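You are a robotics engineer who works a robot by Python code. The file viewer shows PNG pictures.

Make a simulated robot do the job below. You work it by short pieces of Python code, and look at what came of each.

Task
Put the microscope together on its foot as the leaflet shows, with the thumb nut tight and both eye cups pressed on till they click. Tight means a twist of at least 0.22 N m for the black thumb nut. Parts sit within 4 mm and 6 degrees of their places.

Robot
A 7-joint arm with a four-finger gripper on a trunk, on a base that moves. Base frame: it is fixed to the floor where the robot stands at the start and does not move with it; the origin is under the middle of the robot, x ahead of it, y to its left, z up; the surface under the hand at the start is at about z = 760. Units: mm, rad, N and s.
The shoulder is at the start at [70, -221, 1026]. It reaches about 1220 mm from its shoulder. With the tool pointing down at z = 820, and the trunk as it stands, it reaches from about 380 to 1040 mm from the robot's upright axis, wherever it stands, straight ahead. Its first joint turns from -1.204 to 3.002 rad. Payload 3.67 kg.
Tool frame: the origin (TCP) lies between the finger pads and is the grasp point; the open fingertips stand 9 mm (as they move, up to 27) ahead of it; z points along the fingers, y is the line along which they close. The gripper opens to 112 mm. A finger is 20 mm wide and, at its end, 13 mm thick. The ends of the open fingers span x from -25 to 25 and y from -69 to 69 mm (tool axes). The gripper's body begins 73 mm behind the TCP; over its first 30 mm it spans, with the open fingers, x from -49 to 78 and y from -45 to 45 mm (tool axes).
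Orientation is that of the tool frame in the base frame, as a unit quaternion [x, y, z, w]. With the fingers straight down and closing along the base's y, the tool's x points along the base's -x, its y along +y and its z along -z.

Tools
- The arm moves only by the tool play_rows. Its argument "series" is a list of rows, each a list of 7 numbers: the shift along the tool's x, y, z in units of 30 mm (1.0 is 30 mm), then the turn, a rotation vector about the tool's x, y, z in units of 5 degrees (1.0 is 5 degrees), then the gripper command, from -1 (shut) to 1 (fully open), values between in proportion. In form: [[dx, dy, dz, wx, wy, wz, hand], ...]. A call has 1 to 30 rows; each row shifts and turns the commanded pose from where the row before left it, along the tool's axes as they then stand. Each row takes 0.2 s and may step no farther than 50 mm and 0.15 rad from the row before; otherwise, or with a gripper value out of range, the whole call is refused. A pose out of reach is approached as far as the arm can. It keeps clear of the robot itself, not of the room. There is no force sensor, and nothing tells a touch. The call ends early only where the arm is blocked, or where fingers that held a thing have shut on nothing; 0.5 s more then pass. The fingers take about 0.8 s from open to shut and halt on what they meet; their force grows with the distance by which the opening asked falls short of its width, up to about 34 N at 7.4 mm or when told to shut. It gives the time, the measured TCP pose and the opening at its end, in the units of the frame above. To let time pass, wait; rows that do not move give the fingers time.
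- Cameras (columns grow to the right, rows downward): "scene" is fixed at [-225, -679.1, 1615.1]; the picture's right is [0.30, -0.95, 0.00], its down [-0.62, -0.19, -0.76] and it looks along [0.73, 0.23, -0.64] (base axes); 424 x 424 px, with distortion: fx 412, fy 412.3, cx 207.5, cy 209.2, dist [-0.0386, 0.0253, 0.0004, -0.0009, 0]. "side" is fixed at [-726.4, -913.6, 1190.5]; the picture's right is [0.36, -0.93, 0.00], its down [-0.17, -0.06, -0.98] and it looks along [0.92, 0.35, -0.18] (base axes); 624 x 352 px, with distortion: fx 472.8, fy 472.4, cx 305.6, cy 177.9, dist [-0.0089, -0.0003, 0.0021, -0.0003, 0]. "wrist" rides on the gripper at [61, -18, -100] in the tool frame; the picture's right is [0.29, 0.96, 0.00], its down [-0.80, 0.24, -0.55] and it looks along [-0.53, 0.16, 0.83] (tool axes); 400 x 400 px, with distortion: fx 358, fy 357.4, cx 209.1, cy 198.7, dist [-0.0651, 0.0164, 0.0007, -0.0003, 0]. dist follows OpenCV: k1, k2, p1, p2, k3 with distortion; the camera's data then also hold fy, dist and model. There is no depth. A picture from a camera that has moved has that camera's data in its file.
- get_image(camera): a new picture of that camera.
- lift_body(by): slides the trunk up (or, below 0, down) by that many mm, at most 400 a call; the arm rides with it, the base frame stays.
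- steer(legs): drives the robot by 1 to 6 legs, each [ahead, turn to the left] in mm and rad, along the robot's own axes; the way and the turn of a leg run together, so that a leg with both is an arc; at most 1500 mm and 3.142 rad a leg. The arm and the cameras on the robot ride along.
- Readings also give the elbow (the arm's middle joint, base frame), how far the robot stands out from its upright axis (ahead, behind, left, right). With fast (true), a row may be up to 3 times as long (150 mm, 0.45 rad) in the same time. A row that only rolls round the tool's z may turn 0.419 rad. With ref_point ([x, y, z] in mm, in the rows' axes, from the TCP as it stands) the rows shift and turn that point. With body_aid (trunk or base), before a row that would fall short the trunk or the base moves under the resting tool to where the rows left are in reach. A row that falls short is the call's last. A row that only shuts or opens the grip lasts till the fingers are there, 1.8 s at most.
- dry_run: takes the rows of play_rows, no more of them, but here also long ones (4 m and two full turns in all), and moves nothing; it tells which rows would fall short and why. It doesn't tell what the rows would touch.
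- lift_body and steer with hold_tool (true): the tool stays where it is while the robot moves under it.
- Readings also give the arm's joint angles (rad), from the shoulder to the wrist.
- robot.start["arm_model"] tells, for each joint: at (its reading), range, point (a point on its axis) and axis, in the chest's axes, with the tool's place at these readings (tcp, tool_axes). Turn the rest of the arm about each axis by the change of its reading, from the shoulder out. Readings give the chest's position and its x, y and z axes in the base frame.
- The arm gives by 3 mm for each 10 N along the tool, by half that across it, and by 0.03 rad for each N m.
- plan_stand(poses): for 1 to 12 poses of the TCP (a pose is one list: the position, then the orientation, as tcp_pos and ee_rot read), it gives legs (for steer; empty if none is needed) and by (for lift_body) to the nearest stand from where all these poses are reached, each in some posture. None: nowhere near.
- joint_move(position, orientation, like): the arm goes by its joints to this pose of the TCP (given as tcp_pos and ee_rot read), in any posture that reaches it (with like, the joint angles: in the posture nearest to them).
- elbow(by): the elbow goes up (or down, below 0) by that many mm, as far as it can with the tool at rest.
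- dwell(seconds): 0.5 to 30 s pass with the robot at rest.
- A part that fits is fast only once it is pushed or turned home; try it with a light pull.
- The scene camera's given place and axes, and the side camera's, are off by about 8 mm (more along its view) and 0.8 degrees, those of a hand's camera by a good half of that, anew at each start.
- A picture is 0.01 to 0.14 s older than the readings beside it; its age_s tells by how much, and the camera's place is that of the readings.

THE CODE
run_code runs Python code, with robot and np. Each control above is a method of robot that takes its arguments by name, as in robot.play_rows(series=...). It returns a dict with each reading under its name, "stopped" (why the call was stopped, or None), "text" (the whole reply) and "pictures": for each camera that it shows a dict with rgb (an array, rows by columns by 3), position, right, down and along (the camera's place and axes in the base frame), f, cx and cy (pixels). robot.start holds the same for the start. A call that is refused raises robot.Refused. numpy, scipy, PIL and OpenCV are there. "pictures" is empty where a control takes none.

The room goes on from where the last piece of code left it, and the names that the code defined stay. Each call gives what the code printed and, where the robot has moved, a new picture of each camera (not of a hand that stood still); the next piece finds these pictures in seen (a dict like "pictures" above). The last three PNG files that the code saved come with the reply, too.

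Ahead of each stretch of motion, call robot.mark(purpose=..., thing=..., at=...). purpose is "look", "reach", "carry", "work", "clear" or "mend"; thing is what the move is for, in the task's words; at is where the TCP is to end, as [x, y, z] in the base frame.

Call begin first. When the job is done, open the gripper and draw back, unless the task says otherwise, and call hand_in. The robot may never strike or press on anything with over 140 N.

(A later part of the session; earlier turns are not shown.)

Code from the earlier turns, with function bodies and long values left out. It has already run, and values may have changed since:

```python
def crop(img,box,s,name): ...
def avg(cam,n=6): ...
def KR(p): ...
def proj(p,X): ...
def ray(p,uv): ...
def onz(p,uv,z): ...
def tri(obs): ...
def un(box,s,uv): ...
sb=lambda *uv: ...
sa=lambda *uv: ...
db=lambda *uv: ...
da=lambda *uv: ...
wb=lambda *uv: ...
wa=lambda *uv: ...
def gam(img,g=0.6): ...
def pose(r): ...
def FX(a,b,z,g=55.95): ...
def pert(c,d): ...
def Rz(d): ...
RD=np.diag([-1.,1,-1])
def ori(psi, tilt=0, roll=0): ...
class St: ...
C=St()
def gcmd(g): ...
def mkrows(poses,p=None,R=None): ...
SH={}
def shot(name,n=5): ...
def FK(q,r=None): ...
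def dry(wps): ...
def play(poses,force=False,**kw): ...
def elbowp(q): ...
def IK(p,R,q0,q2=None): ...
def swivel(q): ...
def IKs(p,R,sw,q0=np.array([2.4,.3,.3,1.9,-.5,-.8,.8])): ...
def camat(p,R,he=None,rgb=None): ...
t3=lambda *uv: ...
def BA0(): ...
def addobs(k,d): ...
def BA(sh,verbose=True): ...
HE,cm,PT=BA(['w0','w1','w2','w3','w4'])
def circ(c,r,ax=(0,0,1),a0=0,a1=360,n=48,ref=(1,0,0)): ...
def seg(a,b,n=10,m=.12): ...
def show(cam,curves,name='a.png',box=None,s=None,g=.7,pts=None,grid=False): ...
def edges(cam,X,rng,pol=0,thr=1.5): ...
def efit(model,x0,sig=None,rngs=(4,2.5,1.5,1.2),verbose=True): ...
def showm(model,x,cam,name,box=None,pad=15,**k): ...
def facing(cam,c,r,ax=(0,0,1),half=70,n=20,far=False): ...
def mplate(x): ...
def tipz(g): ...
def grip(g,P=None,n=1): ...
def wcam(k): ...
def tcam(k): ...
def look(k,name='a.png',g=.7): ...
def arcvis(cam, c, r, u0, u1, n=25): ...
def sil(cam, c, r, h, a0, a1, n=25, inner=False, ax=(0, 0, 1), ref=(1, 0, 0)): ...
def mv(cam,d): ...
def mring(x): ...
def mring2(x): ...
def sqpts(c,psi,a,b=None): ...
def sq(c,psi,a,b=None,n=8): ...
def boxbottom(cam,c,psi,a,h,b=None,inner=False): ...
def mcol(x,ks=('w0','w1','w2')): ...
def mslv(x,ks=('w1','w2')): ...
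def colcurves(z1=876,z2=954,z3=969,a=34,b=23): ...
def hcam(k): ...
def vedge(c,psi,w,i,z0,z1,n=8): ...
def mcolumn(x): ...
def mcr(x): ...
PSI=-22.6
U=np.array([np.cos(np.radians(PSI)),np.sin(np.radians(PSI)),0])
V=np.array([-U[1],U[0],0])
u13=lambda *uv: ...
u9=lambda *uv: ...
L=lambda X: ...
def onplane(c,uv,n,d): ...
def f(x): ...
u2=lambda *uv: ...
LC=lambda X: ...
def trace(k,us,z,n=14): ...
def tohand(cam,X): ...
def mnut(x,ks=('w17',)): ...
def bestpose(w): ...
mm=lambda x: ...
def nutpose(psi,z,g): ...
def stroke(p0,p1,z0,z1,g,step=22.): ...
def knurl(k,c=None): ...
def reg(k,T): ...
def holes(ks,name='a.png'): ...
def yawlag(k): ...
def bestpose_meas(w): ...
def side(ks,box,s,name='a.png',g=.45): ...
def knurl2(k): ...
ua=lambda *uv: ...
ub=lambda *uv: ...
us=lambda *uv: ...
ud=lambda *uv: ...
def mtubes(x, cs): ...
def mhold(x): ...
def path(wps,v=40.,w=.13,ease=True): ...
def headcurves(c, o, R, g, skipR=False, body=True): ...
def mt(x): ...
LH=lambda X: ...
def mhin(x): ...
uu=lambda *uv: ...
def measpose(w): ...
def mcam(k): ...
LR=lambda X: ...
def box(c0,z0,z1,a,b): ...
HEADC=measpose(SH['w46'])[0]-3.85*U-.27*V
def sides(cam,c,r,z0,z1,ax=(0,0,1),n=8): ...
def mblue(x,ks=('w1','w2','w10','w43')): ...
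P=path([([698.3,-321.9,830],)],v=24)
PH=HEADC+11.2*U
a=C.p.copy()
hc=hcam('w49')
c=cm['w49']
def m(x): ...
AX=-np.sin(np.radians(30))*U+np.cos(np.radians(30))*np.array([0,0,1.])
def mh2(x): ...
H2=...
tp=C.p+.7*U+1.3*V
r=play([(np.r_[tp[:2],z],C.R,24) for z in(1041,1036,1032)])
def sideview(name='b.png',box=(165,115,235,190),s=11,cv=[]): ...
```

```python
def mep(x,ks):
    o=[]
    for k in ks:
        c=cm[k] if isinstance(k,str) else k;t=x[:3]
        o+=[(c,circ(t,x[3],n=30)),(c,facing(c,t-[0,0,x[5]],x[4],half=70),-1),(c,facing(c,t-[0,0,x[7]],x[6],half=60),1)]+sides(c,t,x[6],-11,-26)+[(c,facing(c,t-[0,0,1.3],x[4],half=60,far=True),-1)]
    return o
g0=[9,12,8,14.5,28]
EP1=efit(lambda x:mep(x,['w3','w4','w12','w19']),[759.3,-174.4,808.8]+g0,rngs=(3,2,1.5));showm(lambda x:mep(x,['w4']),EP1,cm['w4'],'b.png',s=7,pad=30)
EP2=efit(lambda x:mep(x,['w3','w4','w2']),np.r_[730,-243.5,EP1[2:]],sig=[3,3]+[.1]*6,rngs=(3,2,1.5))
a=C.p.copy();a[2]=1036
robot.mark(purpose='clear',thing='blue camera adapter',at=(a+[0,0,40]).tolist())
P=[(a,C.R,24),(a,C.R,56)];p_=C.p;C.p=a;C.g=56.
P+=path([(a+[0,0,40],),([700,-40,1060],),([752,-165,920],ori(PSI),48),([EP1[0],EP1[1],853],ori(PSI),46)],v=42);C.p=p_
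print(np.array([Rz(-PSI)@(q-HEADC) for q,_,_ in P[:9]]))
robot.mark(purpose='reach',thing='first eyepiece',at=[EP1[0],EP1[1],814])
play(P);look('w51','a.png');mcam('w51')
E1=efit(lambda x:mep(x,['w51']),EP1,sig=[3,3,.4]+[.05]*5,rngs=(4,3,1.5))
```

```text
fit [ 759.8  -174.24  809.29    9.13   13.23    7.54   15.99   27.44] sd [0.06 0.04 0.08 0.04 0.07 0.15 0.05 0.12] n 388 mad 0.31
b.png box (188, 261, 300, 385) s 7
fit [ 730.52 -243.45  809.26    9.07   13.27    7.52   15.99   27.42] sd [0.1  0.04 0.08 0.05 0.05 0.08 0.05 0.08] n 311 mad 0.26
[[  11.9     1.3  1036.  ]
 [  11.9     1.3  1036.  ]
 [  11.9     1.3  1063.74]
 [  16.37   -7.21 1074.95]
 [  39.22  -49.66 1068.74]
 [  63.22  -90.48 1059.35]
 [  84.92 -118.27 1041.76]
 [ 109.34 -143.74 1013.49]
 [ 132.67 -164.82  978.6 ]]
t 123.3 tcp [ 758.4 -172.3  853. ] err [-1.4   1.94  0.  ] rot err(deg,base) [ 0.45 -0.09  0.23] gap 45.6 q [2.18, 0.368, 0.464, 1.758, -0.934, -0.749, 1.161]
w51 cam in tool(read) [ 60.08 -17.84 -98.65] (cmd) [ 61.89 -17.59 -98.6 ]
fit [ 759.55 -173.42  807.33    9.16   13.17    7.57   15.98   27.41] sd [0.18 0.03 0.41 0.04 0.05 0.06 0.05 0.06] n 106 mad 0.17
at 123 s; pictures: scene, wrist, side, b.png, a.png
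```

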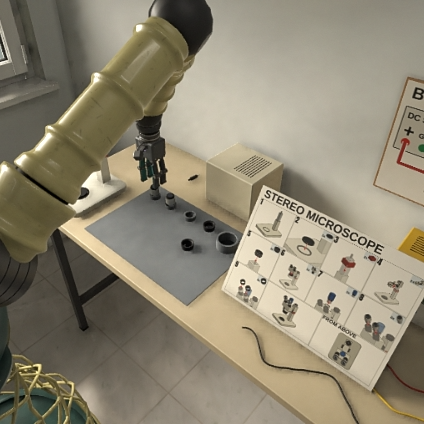

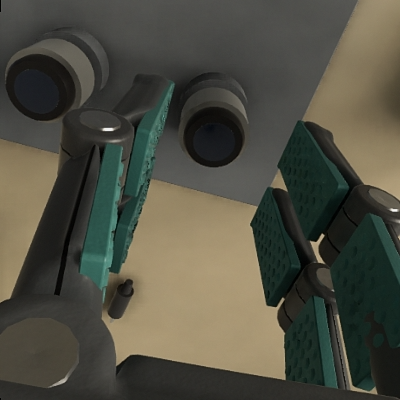

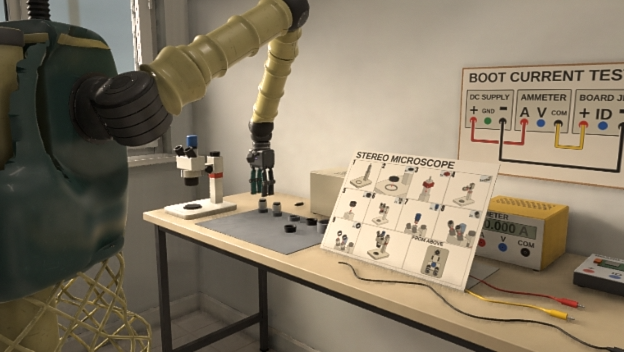

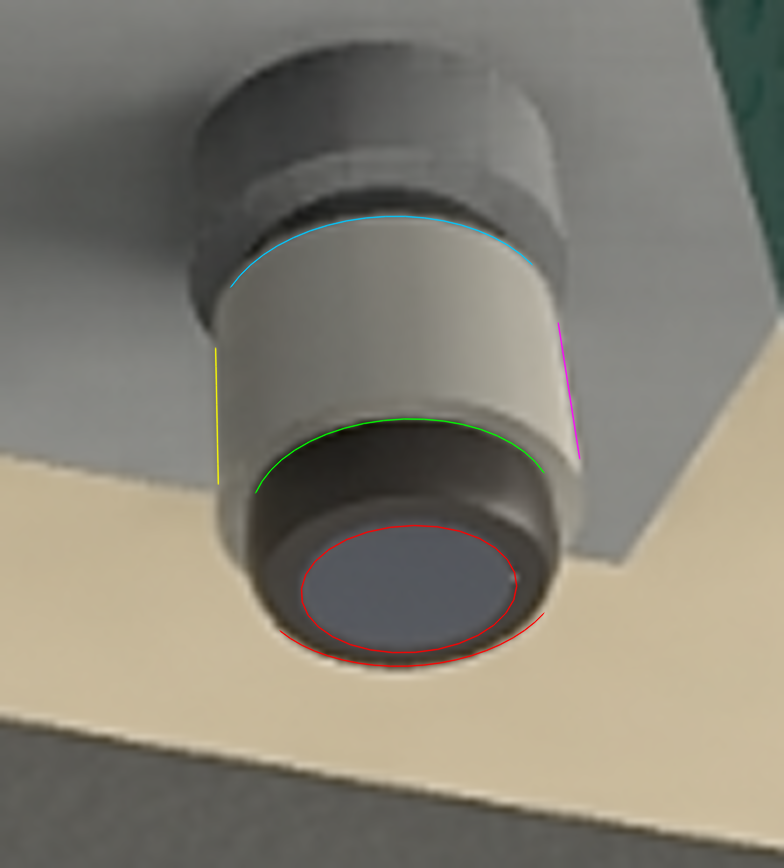

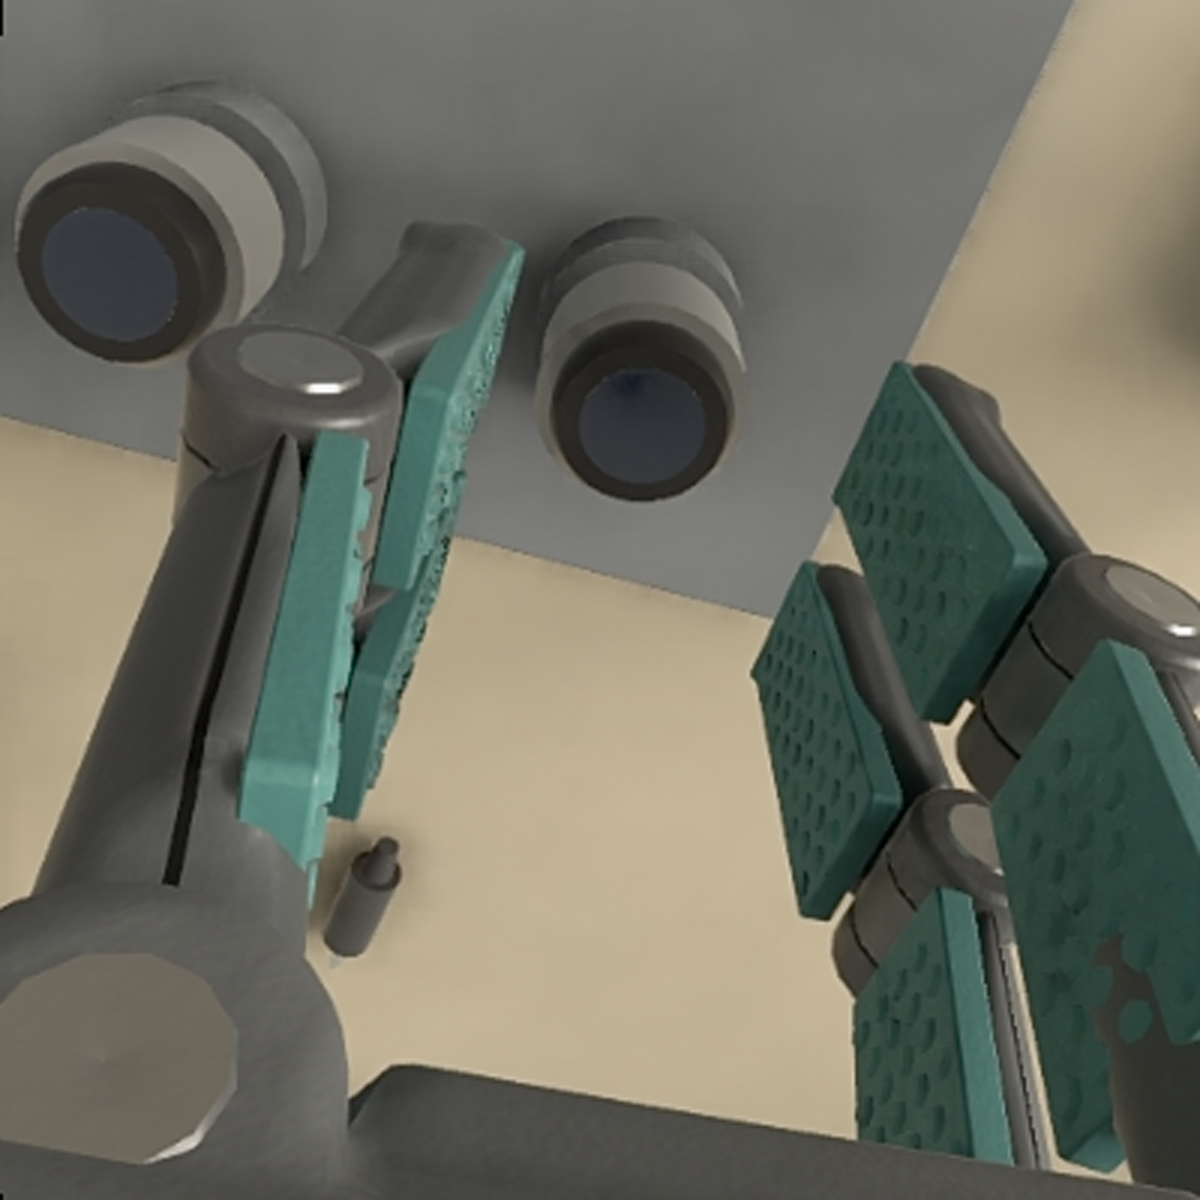

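```python
robot.mark(purpose='reach',thing='first eyepiece',at=[760.2,-174.8,814.5])
P=path([([760.2,-174.8,814.5],)],v=24);r=play(P+grip(18,P));look('w52',None);mcam('w52')
assert 28<r['finger_gap']<34
ER,EL=H2[3:6].copy(),H2[6:9].copy();RT=ori(PSI,30);print(RT[:,2],AX)
robot.mark(purpose='carry',thing='first eyepiece',at=(EL+33*AX).tolist())
a=C.p.copy()
P=path([(a+[0,0,42],),([690,-100,1010],ori(PSI,16)),(ER+88*AX-35*V,RT),(EL+68*AX,)],v=40)
print(np.array([Rz(-PSI)@(q+52*Q[:,2]-HEADC) for q,Q,_ in P]))
r=play(P);look('w53','a.png');mcam('w53')
```

```text
t 124.7 tcp [ 759.3 -174.6  812.5] err [-0.9  0.2 -2. ] rot err(deg,base) [0. 0. 0.] gap 30.4 q [2.128, 0.346, 0.443, 1.74, -0.955, -0.7, 1.176]
w52 cam in tool(read) [ 60.48 -17.59 -99.1 ] (cmd) [ 61.39 -17.76 -97.1 ]
[ 0.46 -0.19 -0.87] [-0.46  0.19  0.87]
[[ 169.42 -190.03  781.61]
 [ 169.61 -189.65  817.41]
 [ 162.35 -185.29  853.02]
 [ 146.48 -177.13  888.01]
 [ 125.51 -166.52  920.16]
 [ 102.94 -154.84  947.24]
 [  80.71 -143.31  967.79]
 [  50.48 -131.23  986.9 ]
 [  15.76 -117.18 1004.41]
 [ -16.87  -99.89 1018.39]
 [ -40.85  -78.09 1026.91]
 [ -51.59  -50.36 1027.91]
 [ -50.84  -15.66 1023.07]
 [ -43.11   16.22 1015.57]
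 [ -37.3    33.25 1010.55]]
t 128.9 tcp [ 633.5  120.2 1056.2] err [ 2.34 -0.57  0.61] rot err(deg,base) [-0.2 -0.1  0.1] gap 30.4 q [2.63, -0.147, 0.756, 1.988, -1.15, -0.792, 1.997]
w53 cam in tool(read) [ 62.64 -16.59 -96.63] (cmd) [ 60.52 -16.26 -95.81]
at 129 s; pictures: scene, wrist, side, a.png
```

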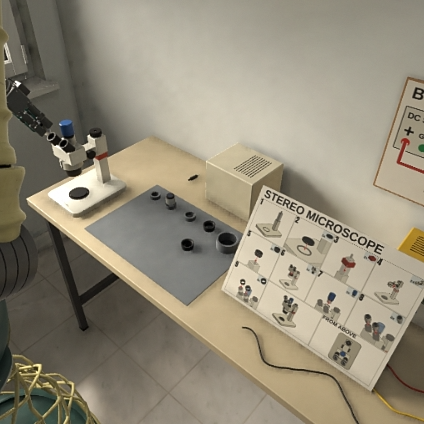

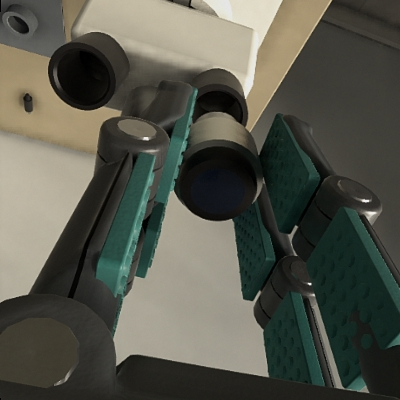

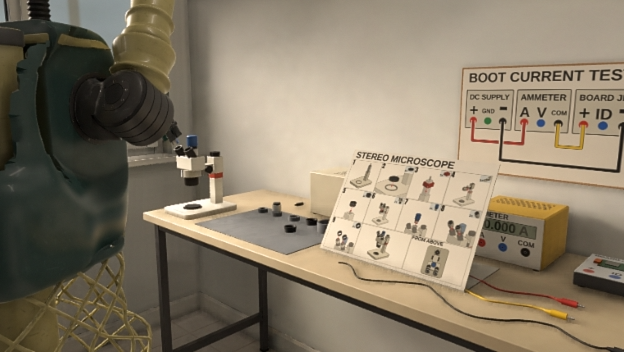

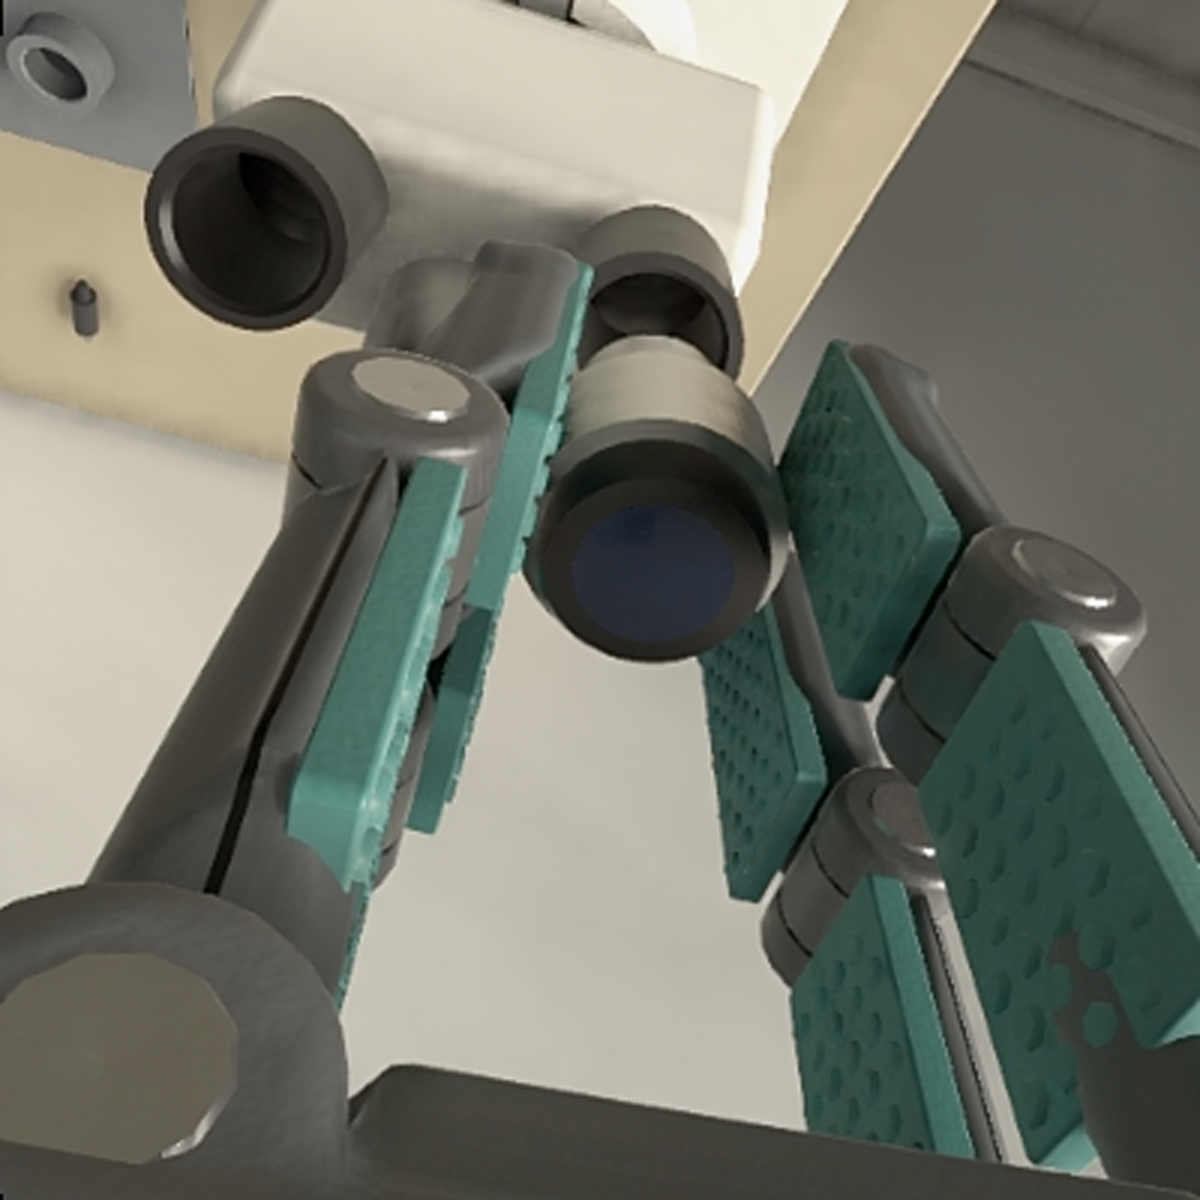

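```python
def epin(k,z0=-4.5):
    hc=hcam(k)
    def m(x):
        t=x[:3];ax=np.array([x[3],x[4],1.]);ax/=np.linalg.norm(ax)
        return [(hc,circ(t,9.13,ax,n=30),0,.5),(hc,facing(hc,t-7.54*ax,13.23,ax,half=70),-1),(hc,facing(hc,t-27.4*ax,16,ax,half=55),1),(hc,facing(hc,t-1.3*ax,13.23,ax,half=60,far=True),-1)]
    return efit(m,[0,0,z0,0,0],sig=[2,2,1,.007,.007],rngs=(3,2,1.2))
xe=epin('w53');epin('w52')
hc=hcam('w53');print('expected',tohand(cm['w53'],[EL,ER]))
def m(x):
    L_=x[:3];R_=L_+[x[3],-63.6,x[4]];ax=np.array([x[5],x[6],1.]);ax/=np.linalg.norm(ax)
    return [(hc,facing(hc,R_,15.27,ax,half=85,far=True,n=30),-1),(hc,facing(hc,R_,15.27,ax,half=70)),(hc,facing(hc,R_,12.87,ax,half=80,far=True)),
            (hc,circ(L_,15.27,ax,125,235,24)),(hc,circ(L_,15.27,ax,85,105,5),-1)]+sides(hc,R_,15.27,-2,-18,ax)+sides(hc,L_,15.27,-2,-18,ax)[1:]
xt=efit(m,np.r_[tohand(cm['w53'],EL)[0],0,0,0,0],sig=[3,3,1.5,.4,.4,.02,.01],rngs=(4,2,1.2));showm(m,xt,hc,'a.png',(40,20,270,140),s=5)
```

```text
fit [ 0.46 -0.01 -4.99  0.   -0.  ] sd [0.08 0.04 0.14 0.   0.  ] n 78 mad 0.17
fit [ 0.6  -0.06 -5.19  0.   -0.  ] sd [0.09 0.04 0.15 0.   0.  ] n 83 mad 0.18
expected [[ -2.05  -0.79 -66.83]
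 [ -1.95 -64.39 -66.24]]
code68:4: RuntimeWarning: invalid value encountered in sqrt
  ax=np.array(ax,float);c=np.array(c,float);d=cam['position']-c;d=d-ax*(d@ax);D=np.linalg.norm(d);d/=D;e=np.cross(ax,d);ca=r/D;sa=np.sqrt(1-ca*ca)
fit [ -3.06  -1.09 -66.59   0.18   0.14  -0.01  -0.  ] sd [0.08 0.05 0.29 0.11 0.37 0.   0.  ] n 117 mad 0.09
a.png box (40, 20, 270, 140) s 5
at 129 s; pictures: a.png
```

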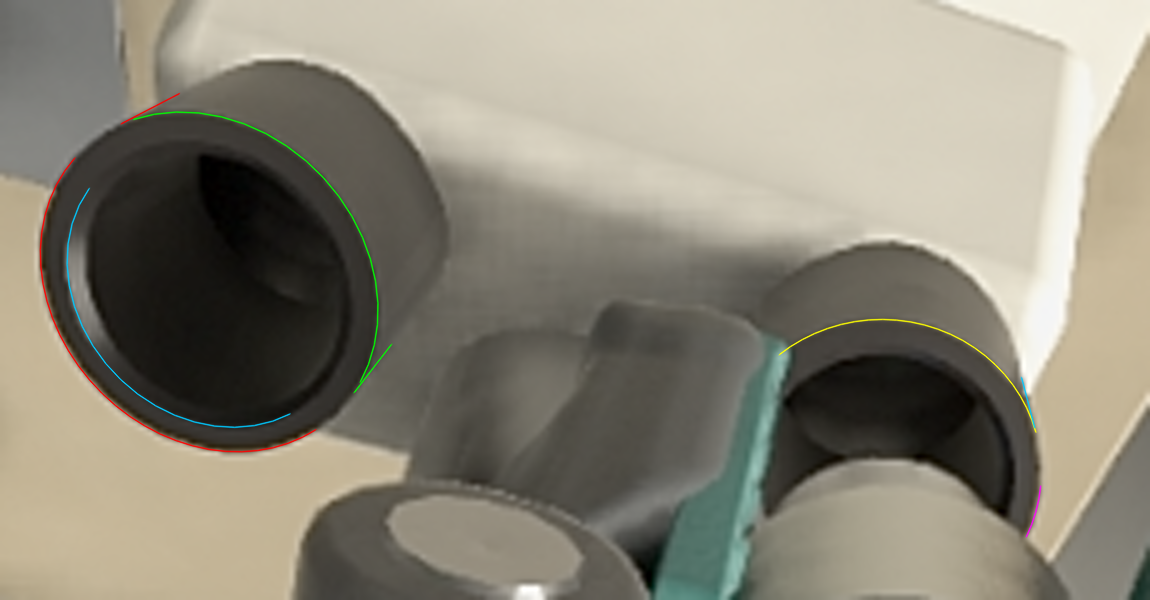

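```python
import warnings;warnings.filterwarnings('ignore')
def hmove(d): return C.p+C.R@RD@np.array(d,float)
def along(p,ds,g): return [(p-AX*d,RT,g) for d in ds]
tp=hmove([-3.45,-1.05,0])
r=play(along(tp,[6,11.5],18));look('w54',None);mcam('w54');hc=hcam('w54')
xt=efit(m,np.r_[.4,0,-55,0,0,0,0],sig=[3,3,1.5,.4,.4,.02,.01],rngs=(4,2,1.2));showm(m,xt,hc,'a.png',(20,20,290,160),s=4);print(np.degrees(xt[5:]))
```

```text
t 130.2 tcp [ 634.9  118.8 1043.3] err [ 1.59  0.07 -0.6 ] rot err(deg,base) [-0.2 -0.1  0.1] gap 30.4 q [2.621, -0.162, 0.738, 1.993, -1.166, -0.768, 2.016]
w54 cam in tool(read) [ 61.9  -17.84 -98.16] (cmd) [ 61.19 -17.21 -96.76]
fit [  1.86   0.69 -55.57   0.1    0.51  -0.    -0.  ] sd [0.12 0.05 0.41 0.17 0.53 0.   0.  ] n 113 mad 0.1
a.png box (20, 20, 290, 160) s 4
[-0.16 -0.18]
at 130 s; pictures: scene, wrist, side, a.png
```

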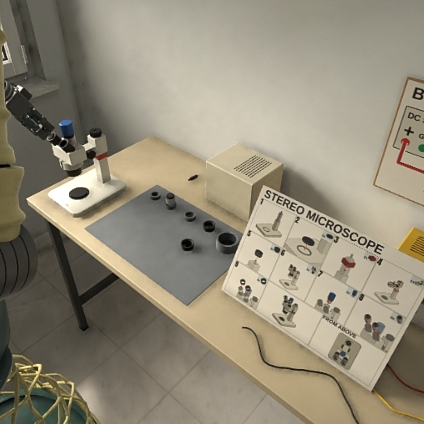

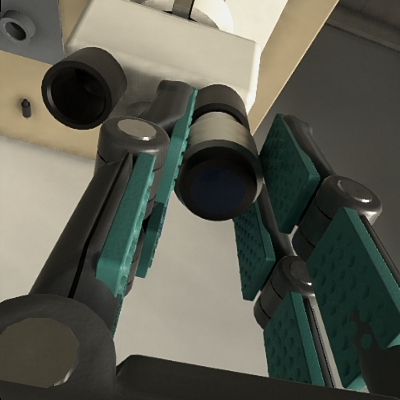

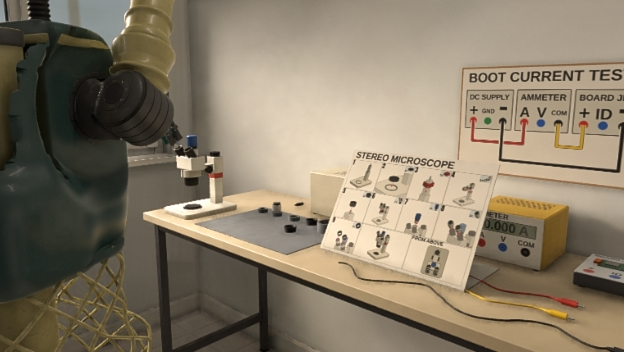

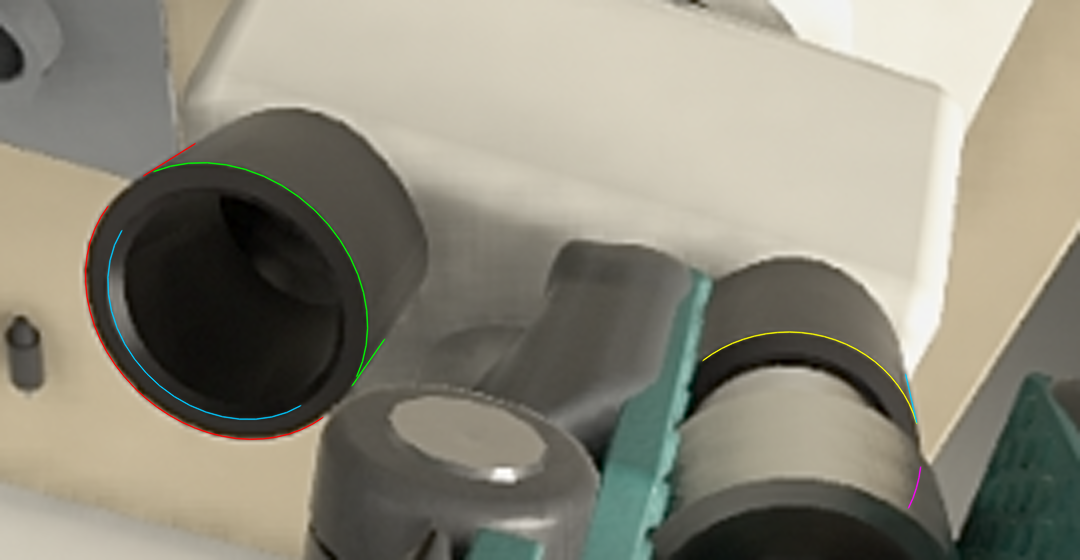

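```python
tp=hmove([1.05,.55,0])
robot.mark(purpose='carry',thing='first eyepiece',at=(tp-25*AX).tolist())
def axlag(): return float((measpose(dict(robot.get_image(camera='wrist')['pictures']['wrist'],r=C.r))[0]-C.p)@AX)
r=play(along(tp,[2,5,8,12],18));print(axlag());assert axlag()<2.8
r=play(along(tp,[17,22,25],18));print(axlag());look('w55','a.png');mcam('w55');hc=hcam('w55');epin('w55')
def mR(x): return [(hc,facing(hc,x,15.27,half=60,far=True,n=30),-1),(hc,facing(hc,x,15.27,half=70)),(hc,facing(hc,x,12.87,half=80,far=True))]
efit(mR,tohand(cm['w55'],ER)[0],sig=[2,2,2],rngs=(4,2,1.2))
```

```text
t 131.4 tcp [ 642.5  115.7 1032.8] err [ 2.6  -0.89 -1.24] rot err(deg,base) [-0.23 -0.21  0.11] gap 30.4 q [2.609, -0.176, 0.721, 1.988, -1.178, -0.75, 2.025]
-2.1772381861191596
t 132.2 tcp [ 647.   113.5 1022.2] err [ 1.1  -0.59 -0.58] rot err(deg,base) [-0.2  -0.21  0.  ] gap 30.4 q [2.588, -0.178, 0.709, 1.984, -1.204, -0.742, 2.042]
-0.6888908204228839
w55 cam in tool(read) [ 60.79 -18.26 -99.6 ] (cmd) [ 60.46 -18.28 -98.21]
fit [ 0.48 -0.01 -5.03  0.    0.  ] sd [0.08 0.04 0.14 0.   0.  ] n 80 mad 0.18
fit [  0.9  -63.62 -30.96] sd [0.1  0.07 0.18] n 66 mad 0.08
at 132 s; pictures: scene, wrist, side, a.png
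```

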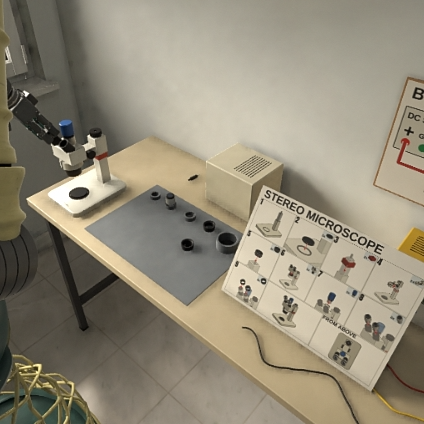

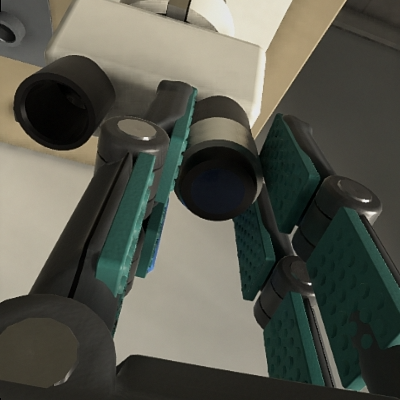

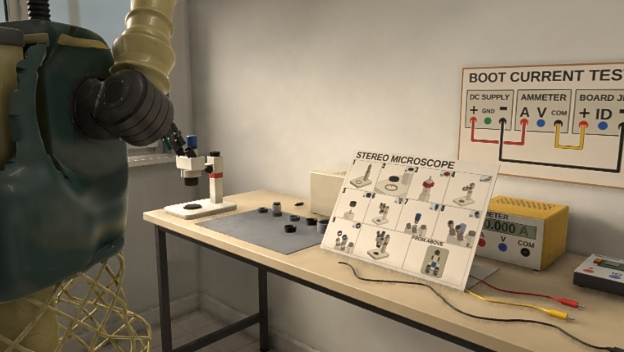

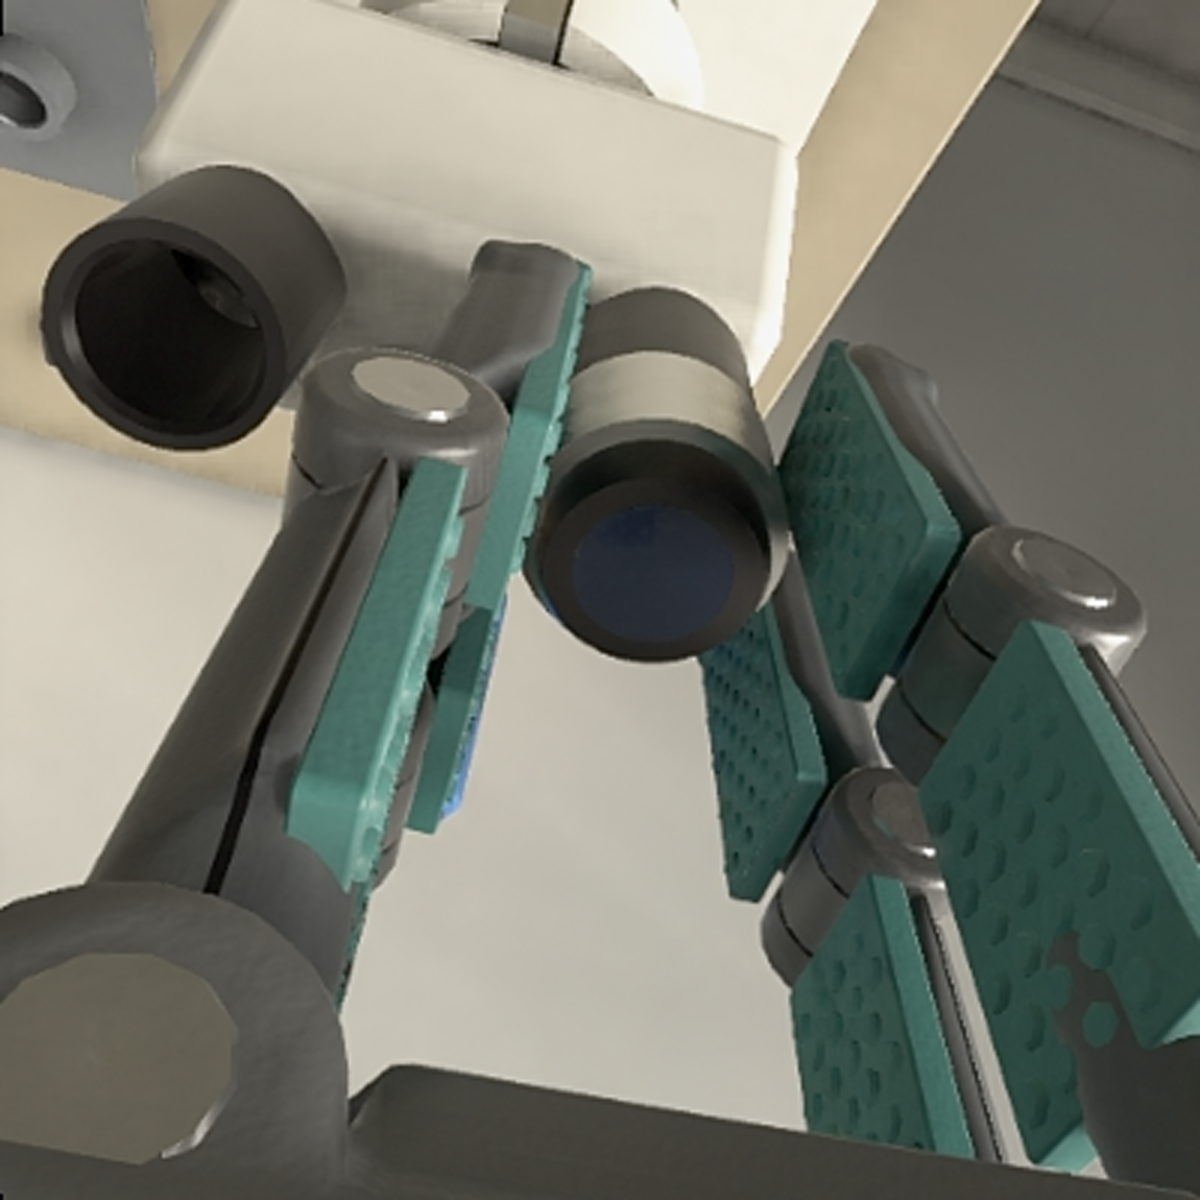

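```python
def seqpath(first,wps,**k):
    s=(C.p,C.R,C.g);C.p,C.R,C.g=first[-1];P=first+path(wps,**k);C.p,C.R,C.g=s;return P
def tips(P,d=27): print(np.array([Rz(-PSI)@(q+d*Q[:,2]-HEADC) for q,Q,_ in P]).round(0).tolist())
LCMD=C.p.copy();LMEAS=measpose(SH['w55'])[0]
a=C.p.copy()
robot.mark(purpose='clear',thing='first eyepiece',at=(a+40*AX).tolist())
P=seqpath([(a,RT,44),(a+14*AX,RT,44)],[(a+40*AX,),(a+48*AX-115*V,ori(PSI,26)),([715,-215,930],ori(PSI,3),46),([730.5,-243.5,853],ori(PSI),46)],v=42);tips(P)
robot.mark(purpose='reach',thing='second eyepiece',at=[730.5,-243.5,814.5])
play(P);look('w56',None);mcam('w56')
E2=efit(lambda x:mep(x,['w56']),np.r_[EP2[:2],808,EP2[3:]],sig=[3,3,.4]+[.05]*5,rngs=(4,3,1.5));print(tohand(cm['w56'],E2[:3]))
```

```text
[[-34.0, 33.0, 999.0], [-41.0, 33.0, 1012.0], [-51.0, 34.0, 1031.0], [-64.0, 14.0, 1037.0], [-67.0, -32.0, 1040.0], [-61.0, -76.0, 1040.0], [-47.0, -106.0, 1037.0], [-24.0, -133.0, 1029.0], [5.0, -157.0, 1015.0], [37.0, -179.0, 997.0], [69.0, -198.0, 976.0], [100.0, -216.0, 953.0], [126.0, -231.0, 928.0], [144.0, -244.0, 904.0], [157.0, -255.0, 873.0], [165.0, -262.0, 842.0], [168.0, -265.0, 826.0]]
t 136.5 tcp [ 729.9 -245.   851.5] err [-0.6 -1.5 -1.5] rot err(deg,base) [ 0.31 -0.18  0.34] gap 44.3 q [2.197, 0.538, 0.466, 1.838, -1.087, -0.792, 1.178]
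w56 cam in tool(read) [ 59.76 -16.86 -97.96] (cmd) [ 59.71 -19.44 -96.3 ]
fit [ 730.7  -243.21  807.74    9.13   13.2     7.54   16.01   27.38] sd [0.15 0.03 0.34 0.04 0.04 0.06 0.04 0.07] n 106 mad 0.14
[[ -0.39   1.47 -43.68]]
at 136 s; pictures: scene, wrist, side
```

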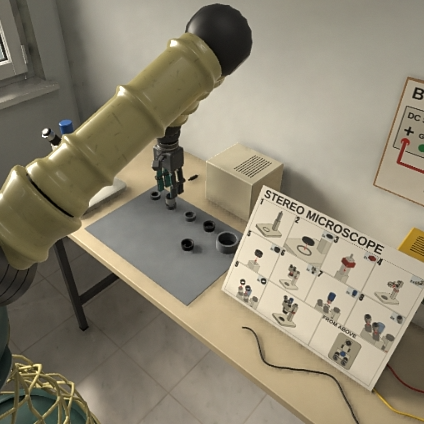

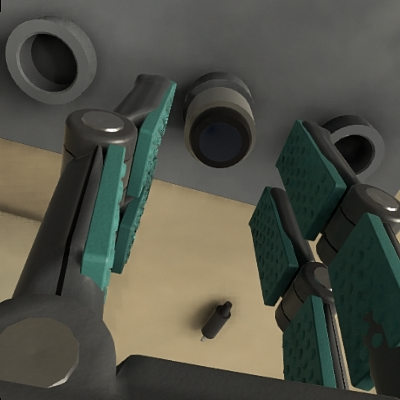

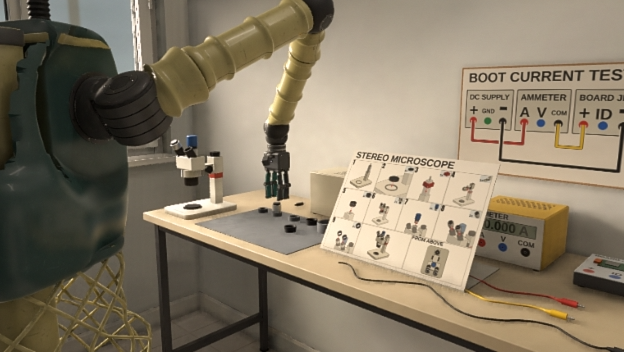

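```python
robot.mark(purpose='reach',thing='second eyepiece',at=[730.7,-242.8,814.5])
P=path([([730.7,-242.8,814.5],)],v=24);r=play(P+grip(18,P))
assert 28<r['finger_gap']<34
RCMD=LCMD-63.6*V
robot.mark(purpose='carry',thing='second eyepiece',at=RCMD.tolist())
a=C.p.copy()
P=path([(a+[0,0,42],),([665,-130,1005],ori(PSI,17)),(RCMD+46*AX-38*V,RT),(RCMD+38*AX,),(RCMD+27*AX,)],v=40);tips(P,52)
r=play(P);look('w57','a.png');mcam('w57');xe=epin('w57')
```

```text
t 137.7 tcp [ 731.5 -245.   812.6] err [ 0.8 -2.2 -1.9] rot err(deg,base) [ 0.45 -0.09  0.23] gap 30.8 q [2.142, 0.522, 0.454, 1.82, -1.117, -0.744, 1.199]
[[168.0, -264.0, 782.0], [168.0, -263.0, 817.0], [161.0, -256.0, 851.0], [144.0, -241.0, 883.0], [122.0, -223.0, 912.0], [99.0, -202.0, 937.0], [77.0, -183.0, 957.0], [52.0, -164.0, 974.0], [23.0, -143.0, 991.0], [-6.0, -119.0, 1004.0], [-31.0, -94.0, 1014.0], [-45.0, -64.0, 1017.0], [-42.0, -32.0, 1012.0], [-35.0, -31.0, 1001.0]]
t 140.9 tcp [ 610.2   59.2 1044.8] err [ 1.21 -1.36 -1.36] rot err(deg,base) [ 0.14  0.06 -0.18] gap 30.8 q [2.672, -0.086, 0.703, 2.128, -1.239, -0.724, 2.066]
w57 cam in tool(read) [ 61.2  -17.81 -98.89] (cmd) [ 60.34 -18.39 -97.01]
fit [-0.87 -0.14 -5.18  0.   -0.  ] sd [0.09 0.04 0.16 0.   0.  ] n 74 mad 0.19
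at 141 s; pictures: scene, wrist, side, a.png
```

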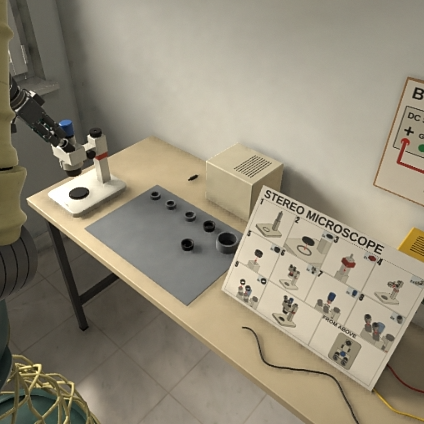

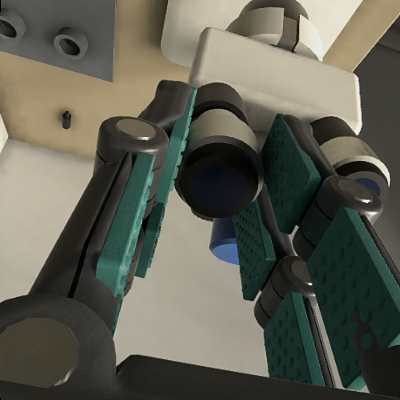

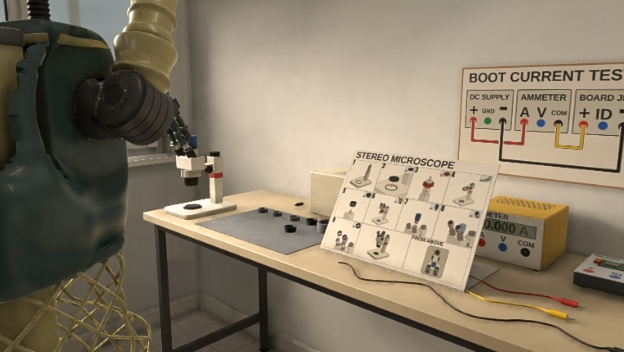

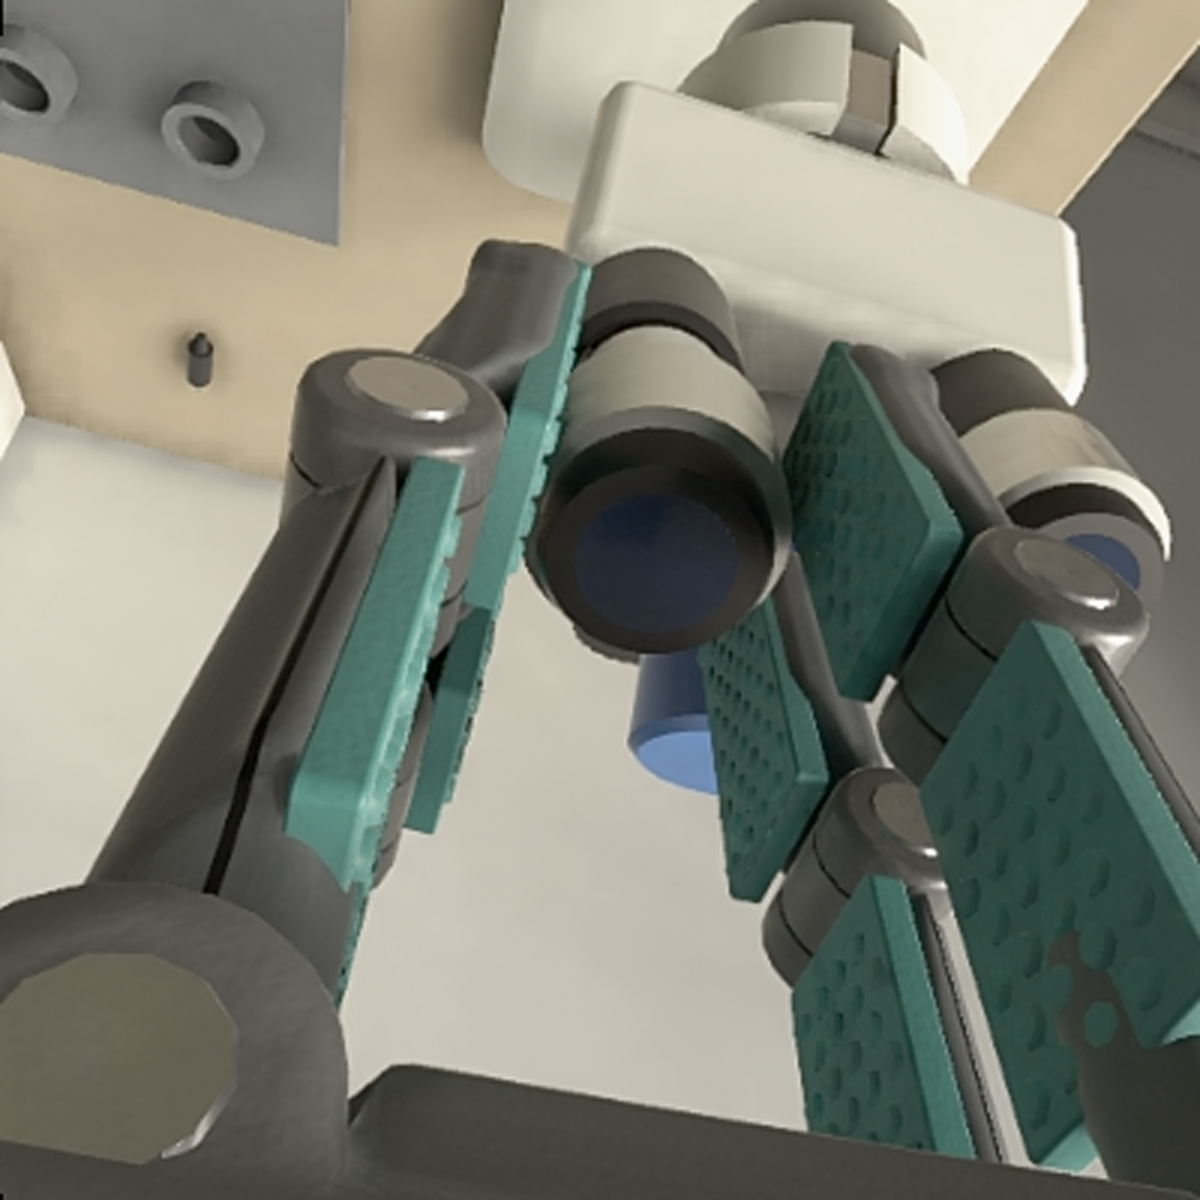

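```python
hc=hcam('w57');e0=tohand(cm['w57'],ER)[0];print(e0)
def m(x):
    R_=x[:3];L_=R_+[x[3],63.6,x[4]]
    return [(hc,circ(R_,15.27,a0=125,a1=235,n=24),-1),(hc,circ(L_+[0,0,26-27.4],16,a0=165,a1=250,n=14),1),(hc,circ(L_+[0,0,26-7.54],13.23,a0=150,a1=255,n=14),-1),(hc,circ(L_+[0,0,26],9.13,a0=130,a1=235,n=12))]+sides(hc,L_,16,2,16)[1:]+sides(hc,R_,15.27,-2,-18)[1:]
xt=efit(m,np.r_[e0,0,0],sig=[3,3,1,.3,.4],rngs=(3,2,1.2));showm(m,xt,hc,'a.png',(180,70,400,210),s=5)
print(xe*[1,1,1,57.3,57.3])
```

```text
[  1.85   1.09 -56.15]
fit [  0.7   -0.29 -54.99   0.24   0.9 ] sd [0.29 0.16 0.99 0.21 0.76] n 51 mad 0.12
a.png box (180, 70, 400, 210) s 5
[-0.87 -0.14 -5.18  0.06 -0.03]
at 141 s; pictures: a.png
```

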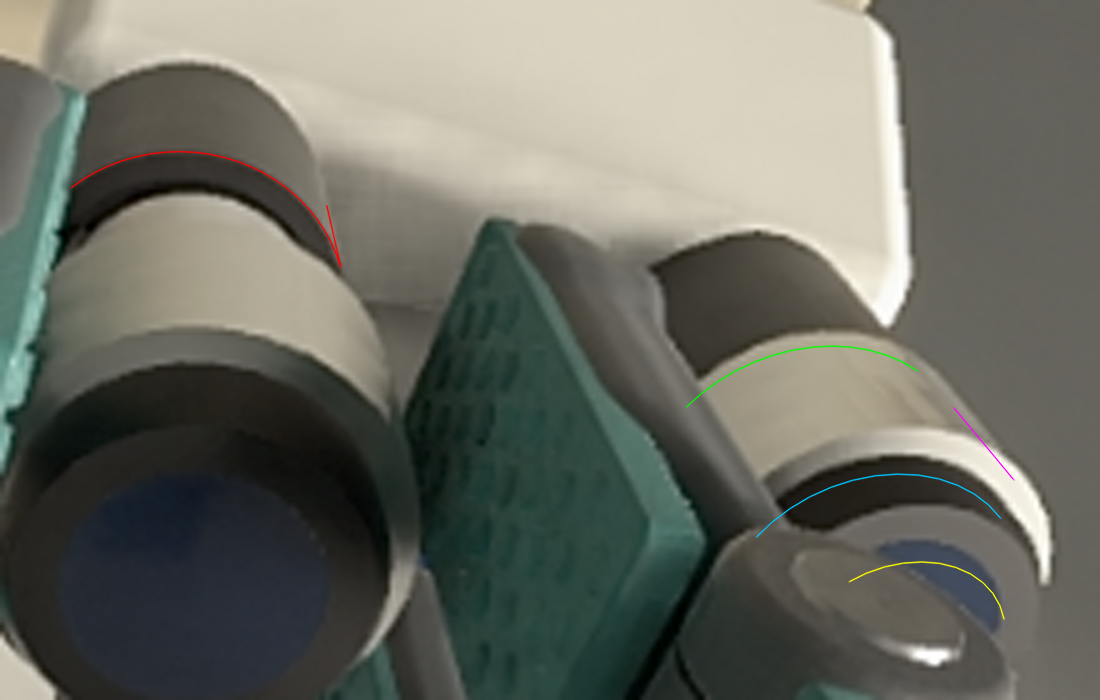

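```python
def m2(x):
    ax=np.array([x[3],x[4],1.]);L_=x[:3]
    return [(hc,circ(L_-1.4*ax,16,ax,a0=165,a1=250,n=14),1),(hc,circ(L_+(26-7.54)*ax,13.23,ax,a0=130,a1=255,n=18),-1),(hc,circ(L_+26*ax,9.13,ax,a0=130,a1=235,n=12),-1)]+[s+(0,) for s in sides(hc,L_,16,2,16,ax)[1:]]
xl=efit(m2,[-1,63.6,-56,-.02,0],sig=[3,3,1,.03,.02],rngs=(3,2,1.2));showm(m2,xl,hc,'a.png',(290,100,400,210),s=7);print(xl[3:]*57.3)
for z in(-55,-56.2,-57.5):efit(lambda x:[(hc,circ(np.r_[x,z],15.27,a0=125,a1=235,n=24),-1)],[1,0],rngs=(2,1.2))
for k in('w53','w55','w57'):
    c=cm[k];mm_=lambda x:[(c,seg(HEADC+x[0]*U-40*V+[0,0,925.5],HEADC+x[0]*U+40*V+[0,0,925.5],30),0,.7)]
    efit(mm_,[-28],rngs=(3,2))
```

```text
fit [  0.32  64.   -56.41  -0.01  -0.02] sd [0.22 0.45 0.85 0.   0.01] n 46 mad 0.15
a.png box (290, 100, 400, 210) s 7
[-0.33 -0.95]
fit [ 0.69 -0.32] sd [0.04 0.07] n 23 mad 0.06
fit [ 1.04 -0.16] sd [0.04 0.07] n 23 mad 0.07
fit [1.42 0.02] sd [0.04 0.07] n 23 mad 0.06
fit [-29.49] sd [0.1] n 16 mad 0.66
fit [-29.11] sd [0.06] n 28 mad 0.32
fit [-29.3] sd [0.07] n 30 mad 0.47
at 141 s; pictures: a.png
```

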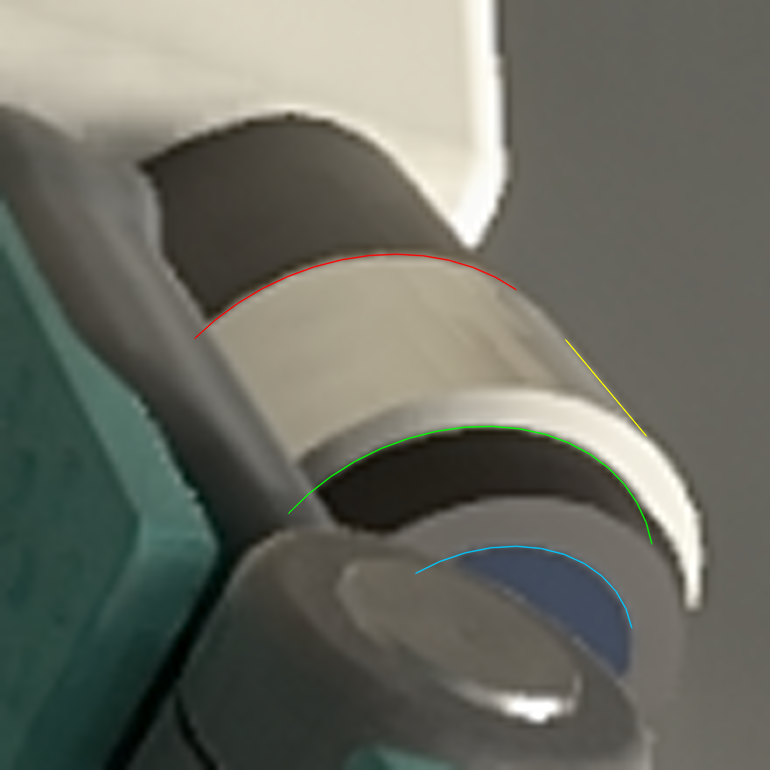

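```python
tp=hmove([1.65,0,0])
robot.mark(purpose='carry',thing='second eyepiece',at=(tp-26.5*AX).tolist())
r=play(along(tp,[2,5,8,12],18));print(axlag());assert axlag()<2.5
r=play(along(tp,[18,23,26.5],18));print(axlag());look('w58',None);mcam('w58');hc=hcam('w58');epin('w58')
print(tohand(cm['w58'],ER),tohand(cm['w55'],EL));show(hc,[],'a.png',(130,60,400,270),s=4)
def mcup(x,ks):
    o=[]
    for k in ks:
        c=cm[k] if isinstance(k,str) else k;t=x[:3]
        o+=[(c,circ(t,x[3],n=36)),(c,facing(c,t-[0,0,x[4]],x[3],half=50)),(c,facing(c,t-[0,0,x[6]],x[5],half=80,far=True))]
    return o
CP2=efit(lambda x:mcup(x,['w2','w43','w47']),[668,-397,778,17,15.5,13.3,2],sig=[9,9,9,9,1,1,1],rngs=(6,4,2,1.2));showm(lambda x:mcup(x,['w47']),CP2,cm['w47'],'b.png',s=8,g=.5)
CP1=efit(lambda x:mcup(x,['w0','w1','w2']),np.r_[571,-361,CP2[2:]],sig=[9,9,1]+[.1]*4,rngs=(3,2,1.2))
```

```text
t 142.1 tcp [ 618.4   57.4 1036.6] err [ 2.55 -0.31  0.01] rot err(deg,base) [ 0.18 -0.18 -0.03] gap 30.8 q [2.655, -0.089, 0.688, 2.121, -1.262, -0.716, 2.077]
-1.203831352853239
t 143.0 tcp [ 623.2   53.  1024. ] err [ 0.66 -1.92 -0.04] rot err(deg,base) [ 0.06 -0.04  0.05] gap 30.8 q [2.641, -0.106, 0.665, 2.117, -1.286, -0.691, 2.096]
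-0.9673441212914754
w58 cam in tool(read) [ 61.21 -16.25 -97.17] (cmd) [ 60.09 -17.92 -96.43]
fit [-0.77 -0.11 -5.38  0.   -0.  ] sd [0.09 0.04 0.16 0.   0.  ] n 78 mad 0.16
[[ -0.3    1.37 -30.4 ]] [[  1.45   0.63 -30.82]]
fit [ 669.86 -396.39  779.8    17.74   18.96   13.57    4.89] sd [0.06 0.06 0.16 0.04 0.23 0.15 0.38] n 212 mad 0.31
b.png box (13, 9, 122, 114) s 8
fit [ 571.92 -361.31  780.76   17.62   18.39   13.54    4.86] sd [0.12 0.07 0.24 0.07 0.3  0.07 0.1 ] n 223 mad 0.23
at 143 s; pictures: scene, wrist, side, a.png, b.png
```

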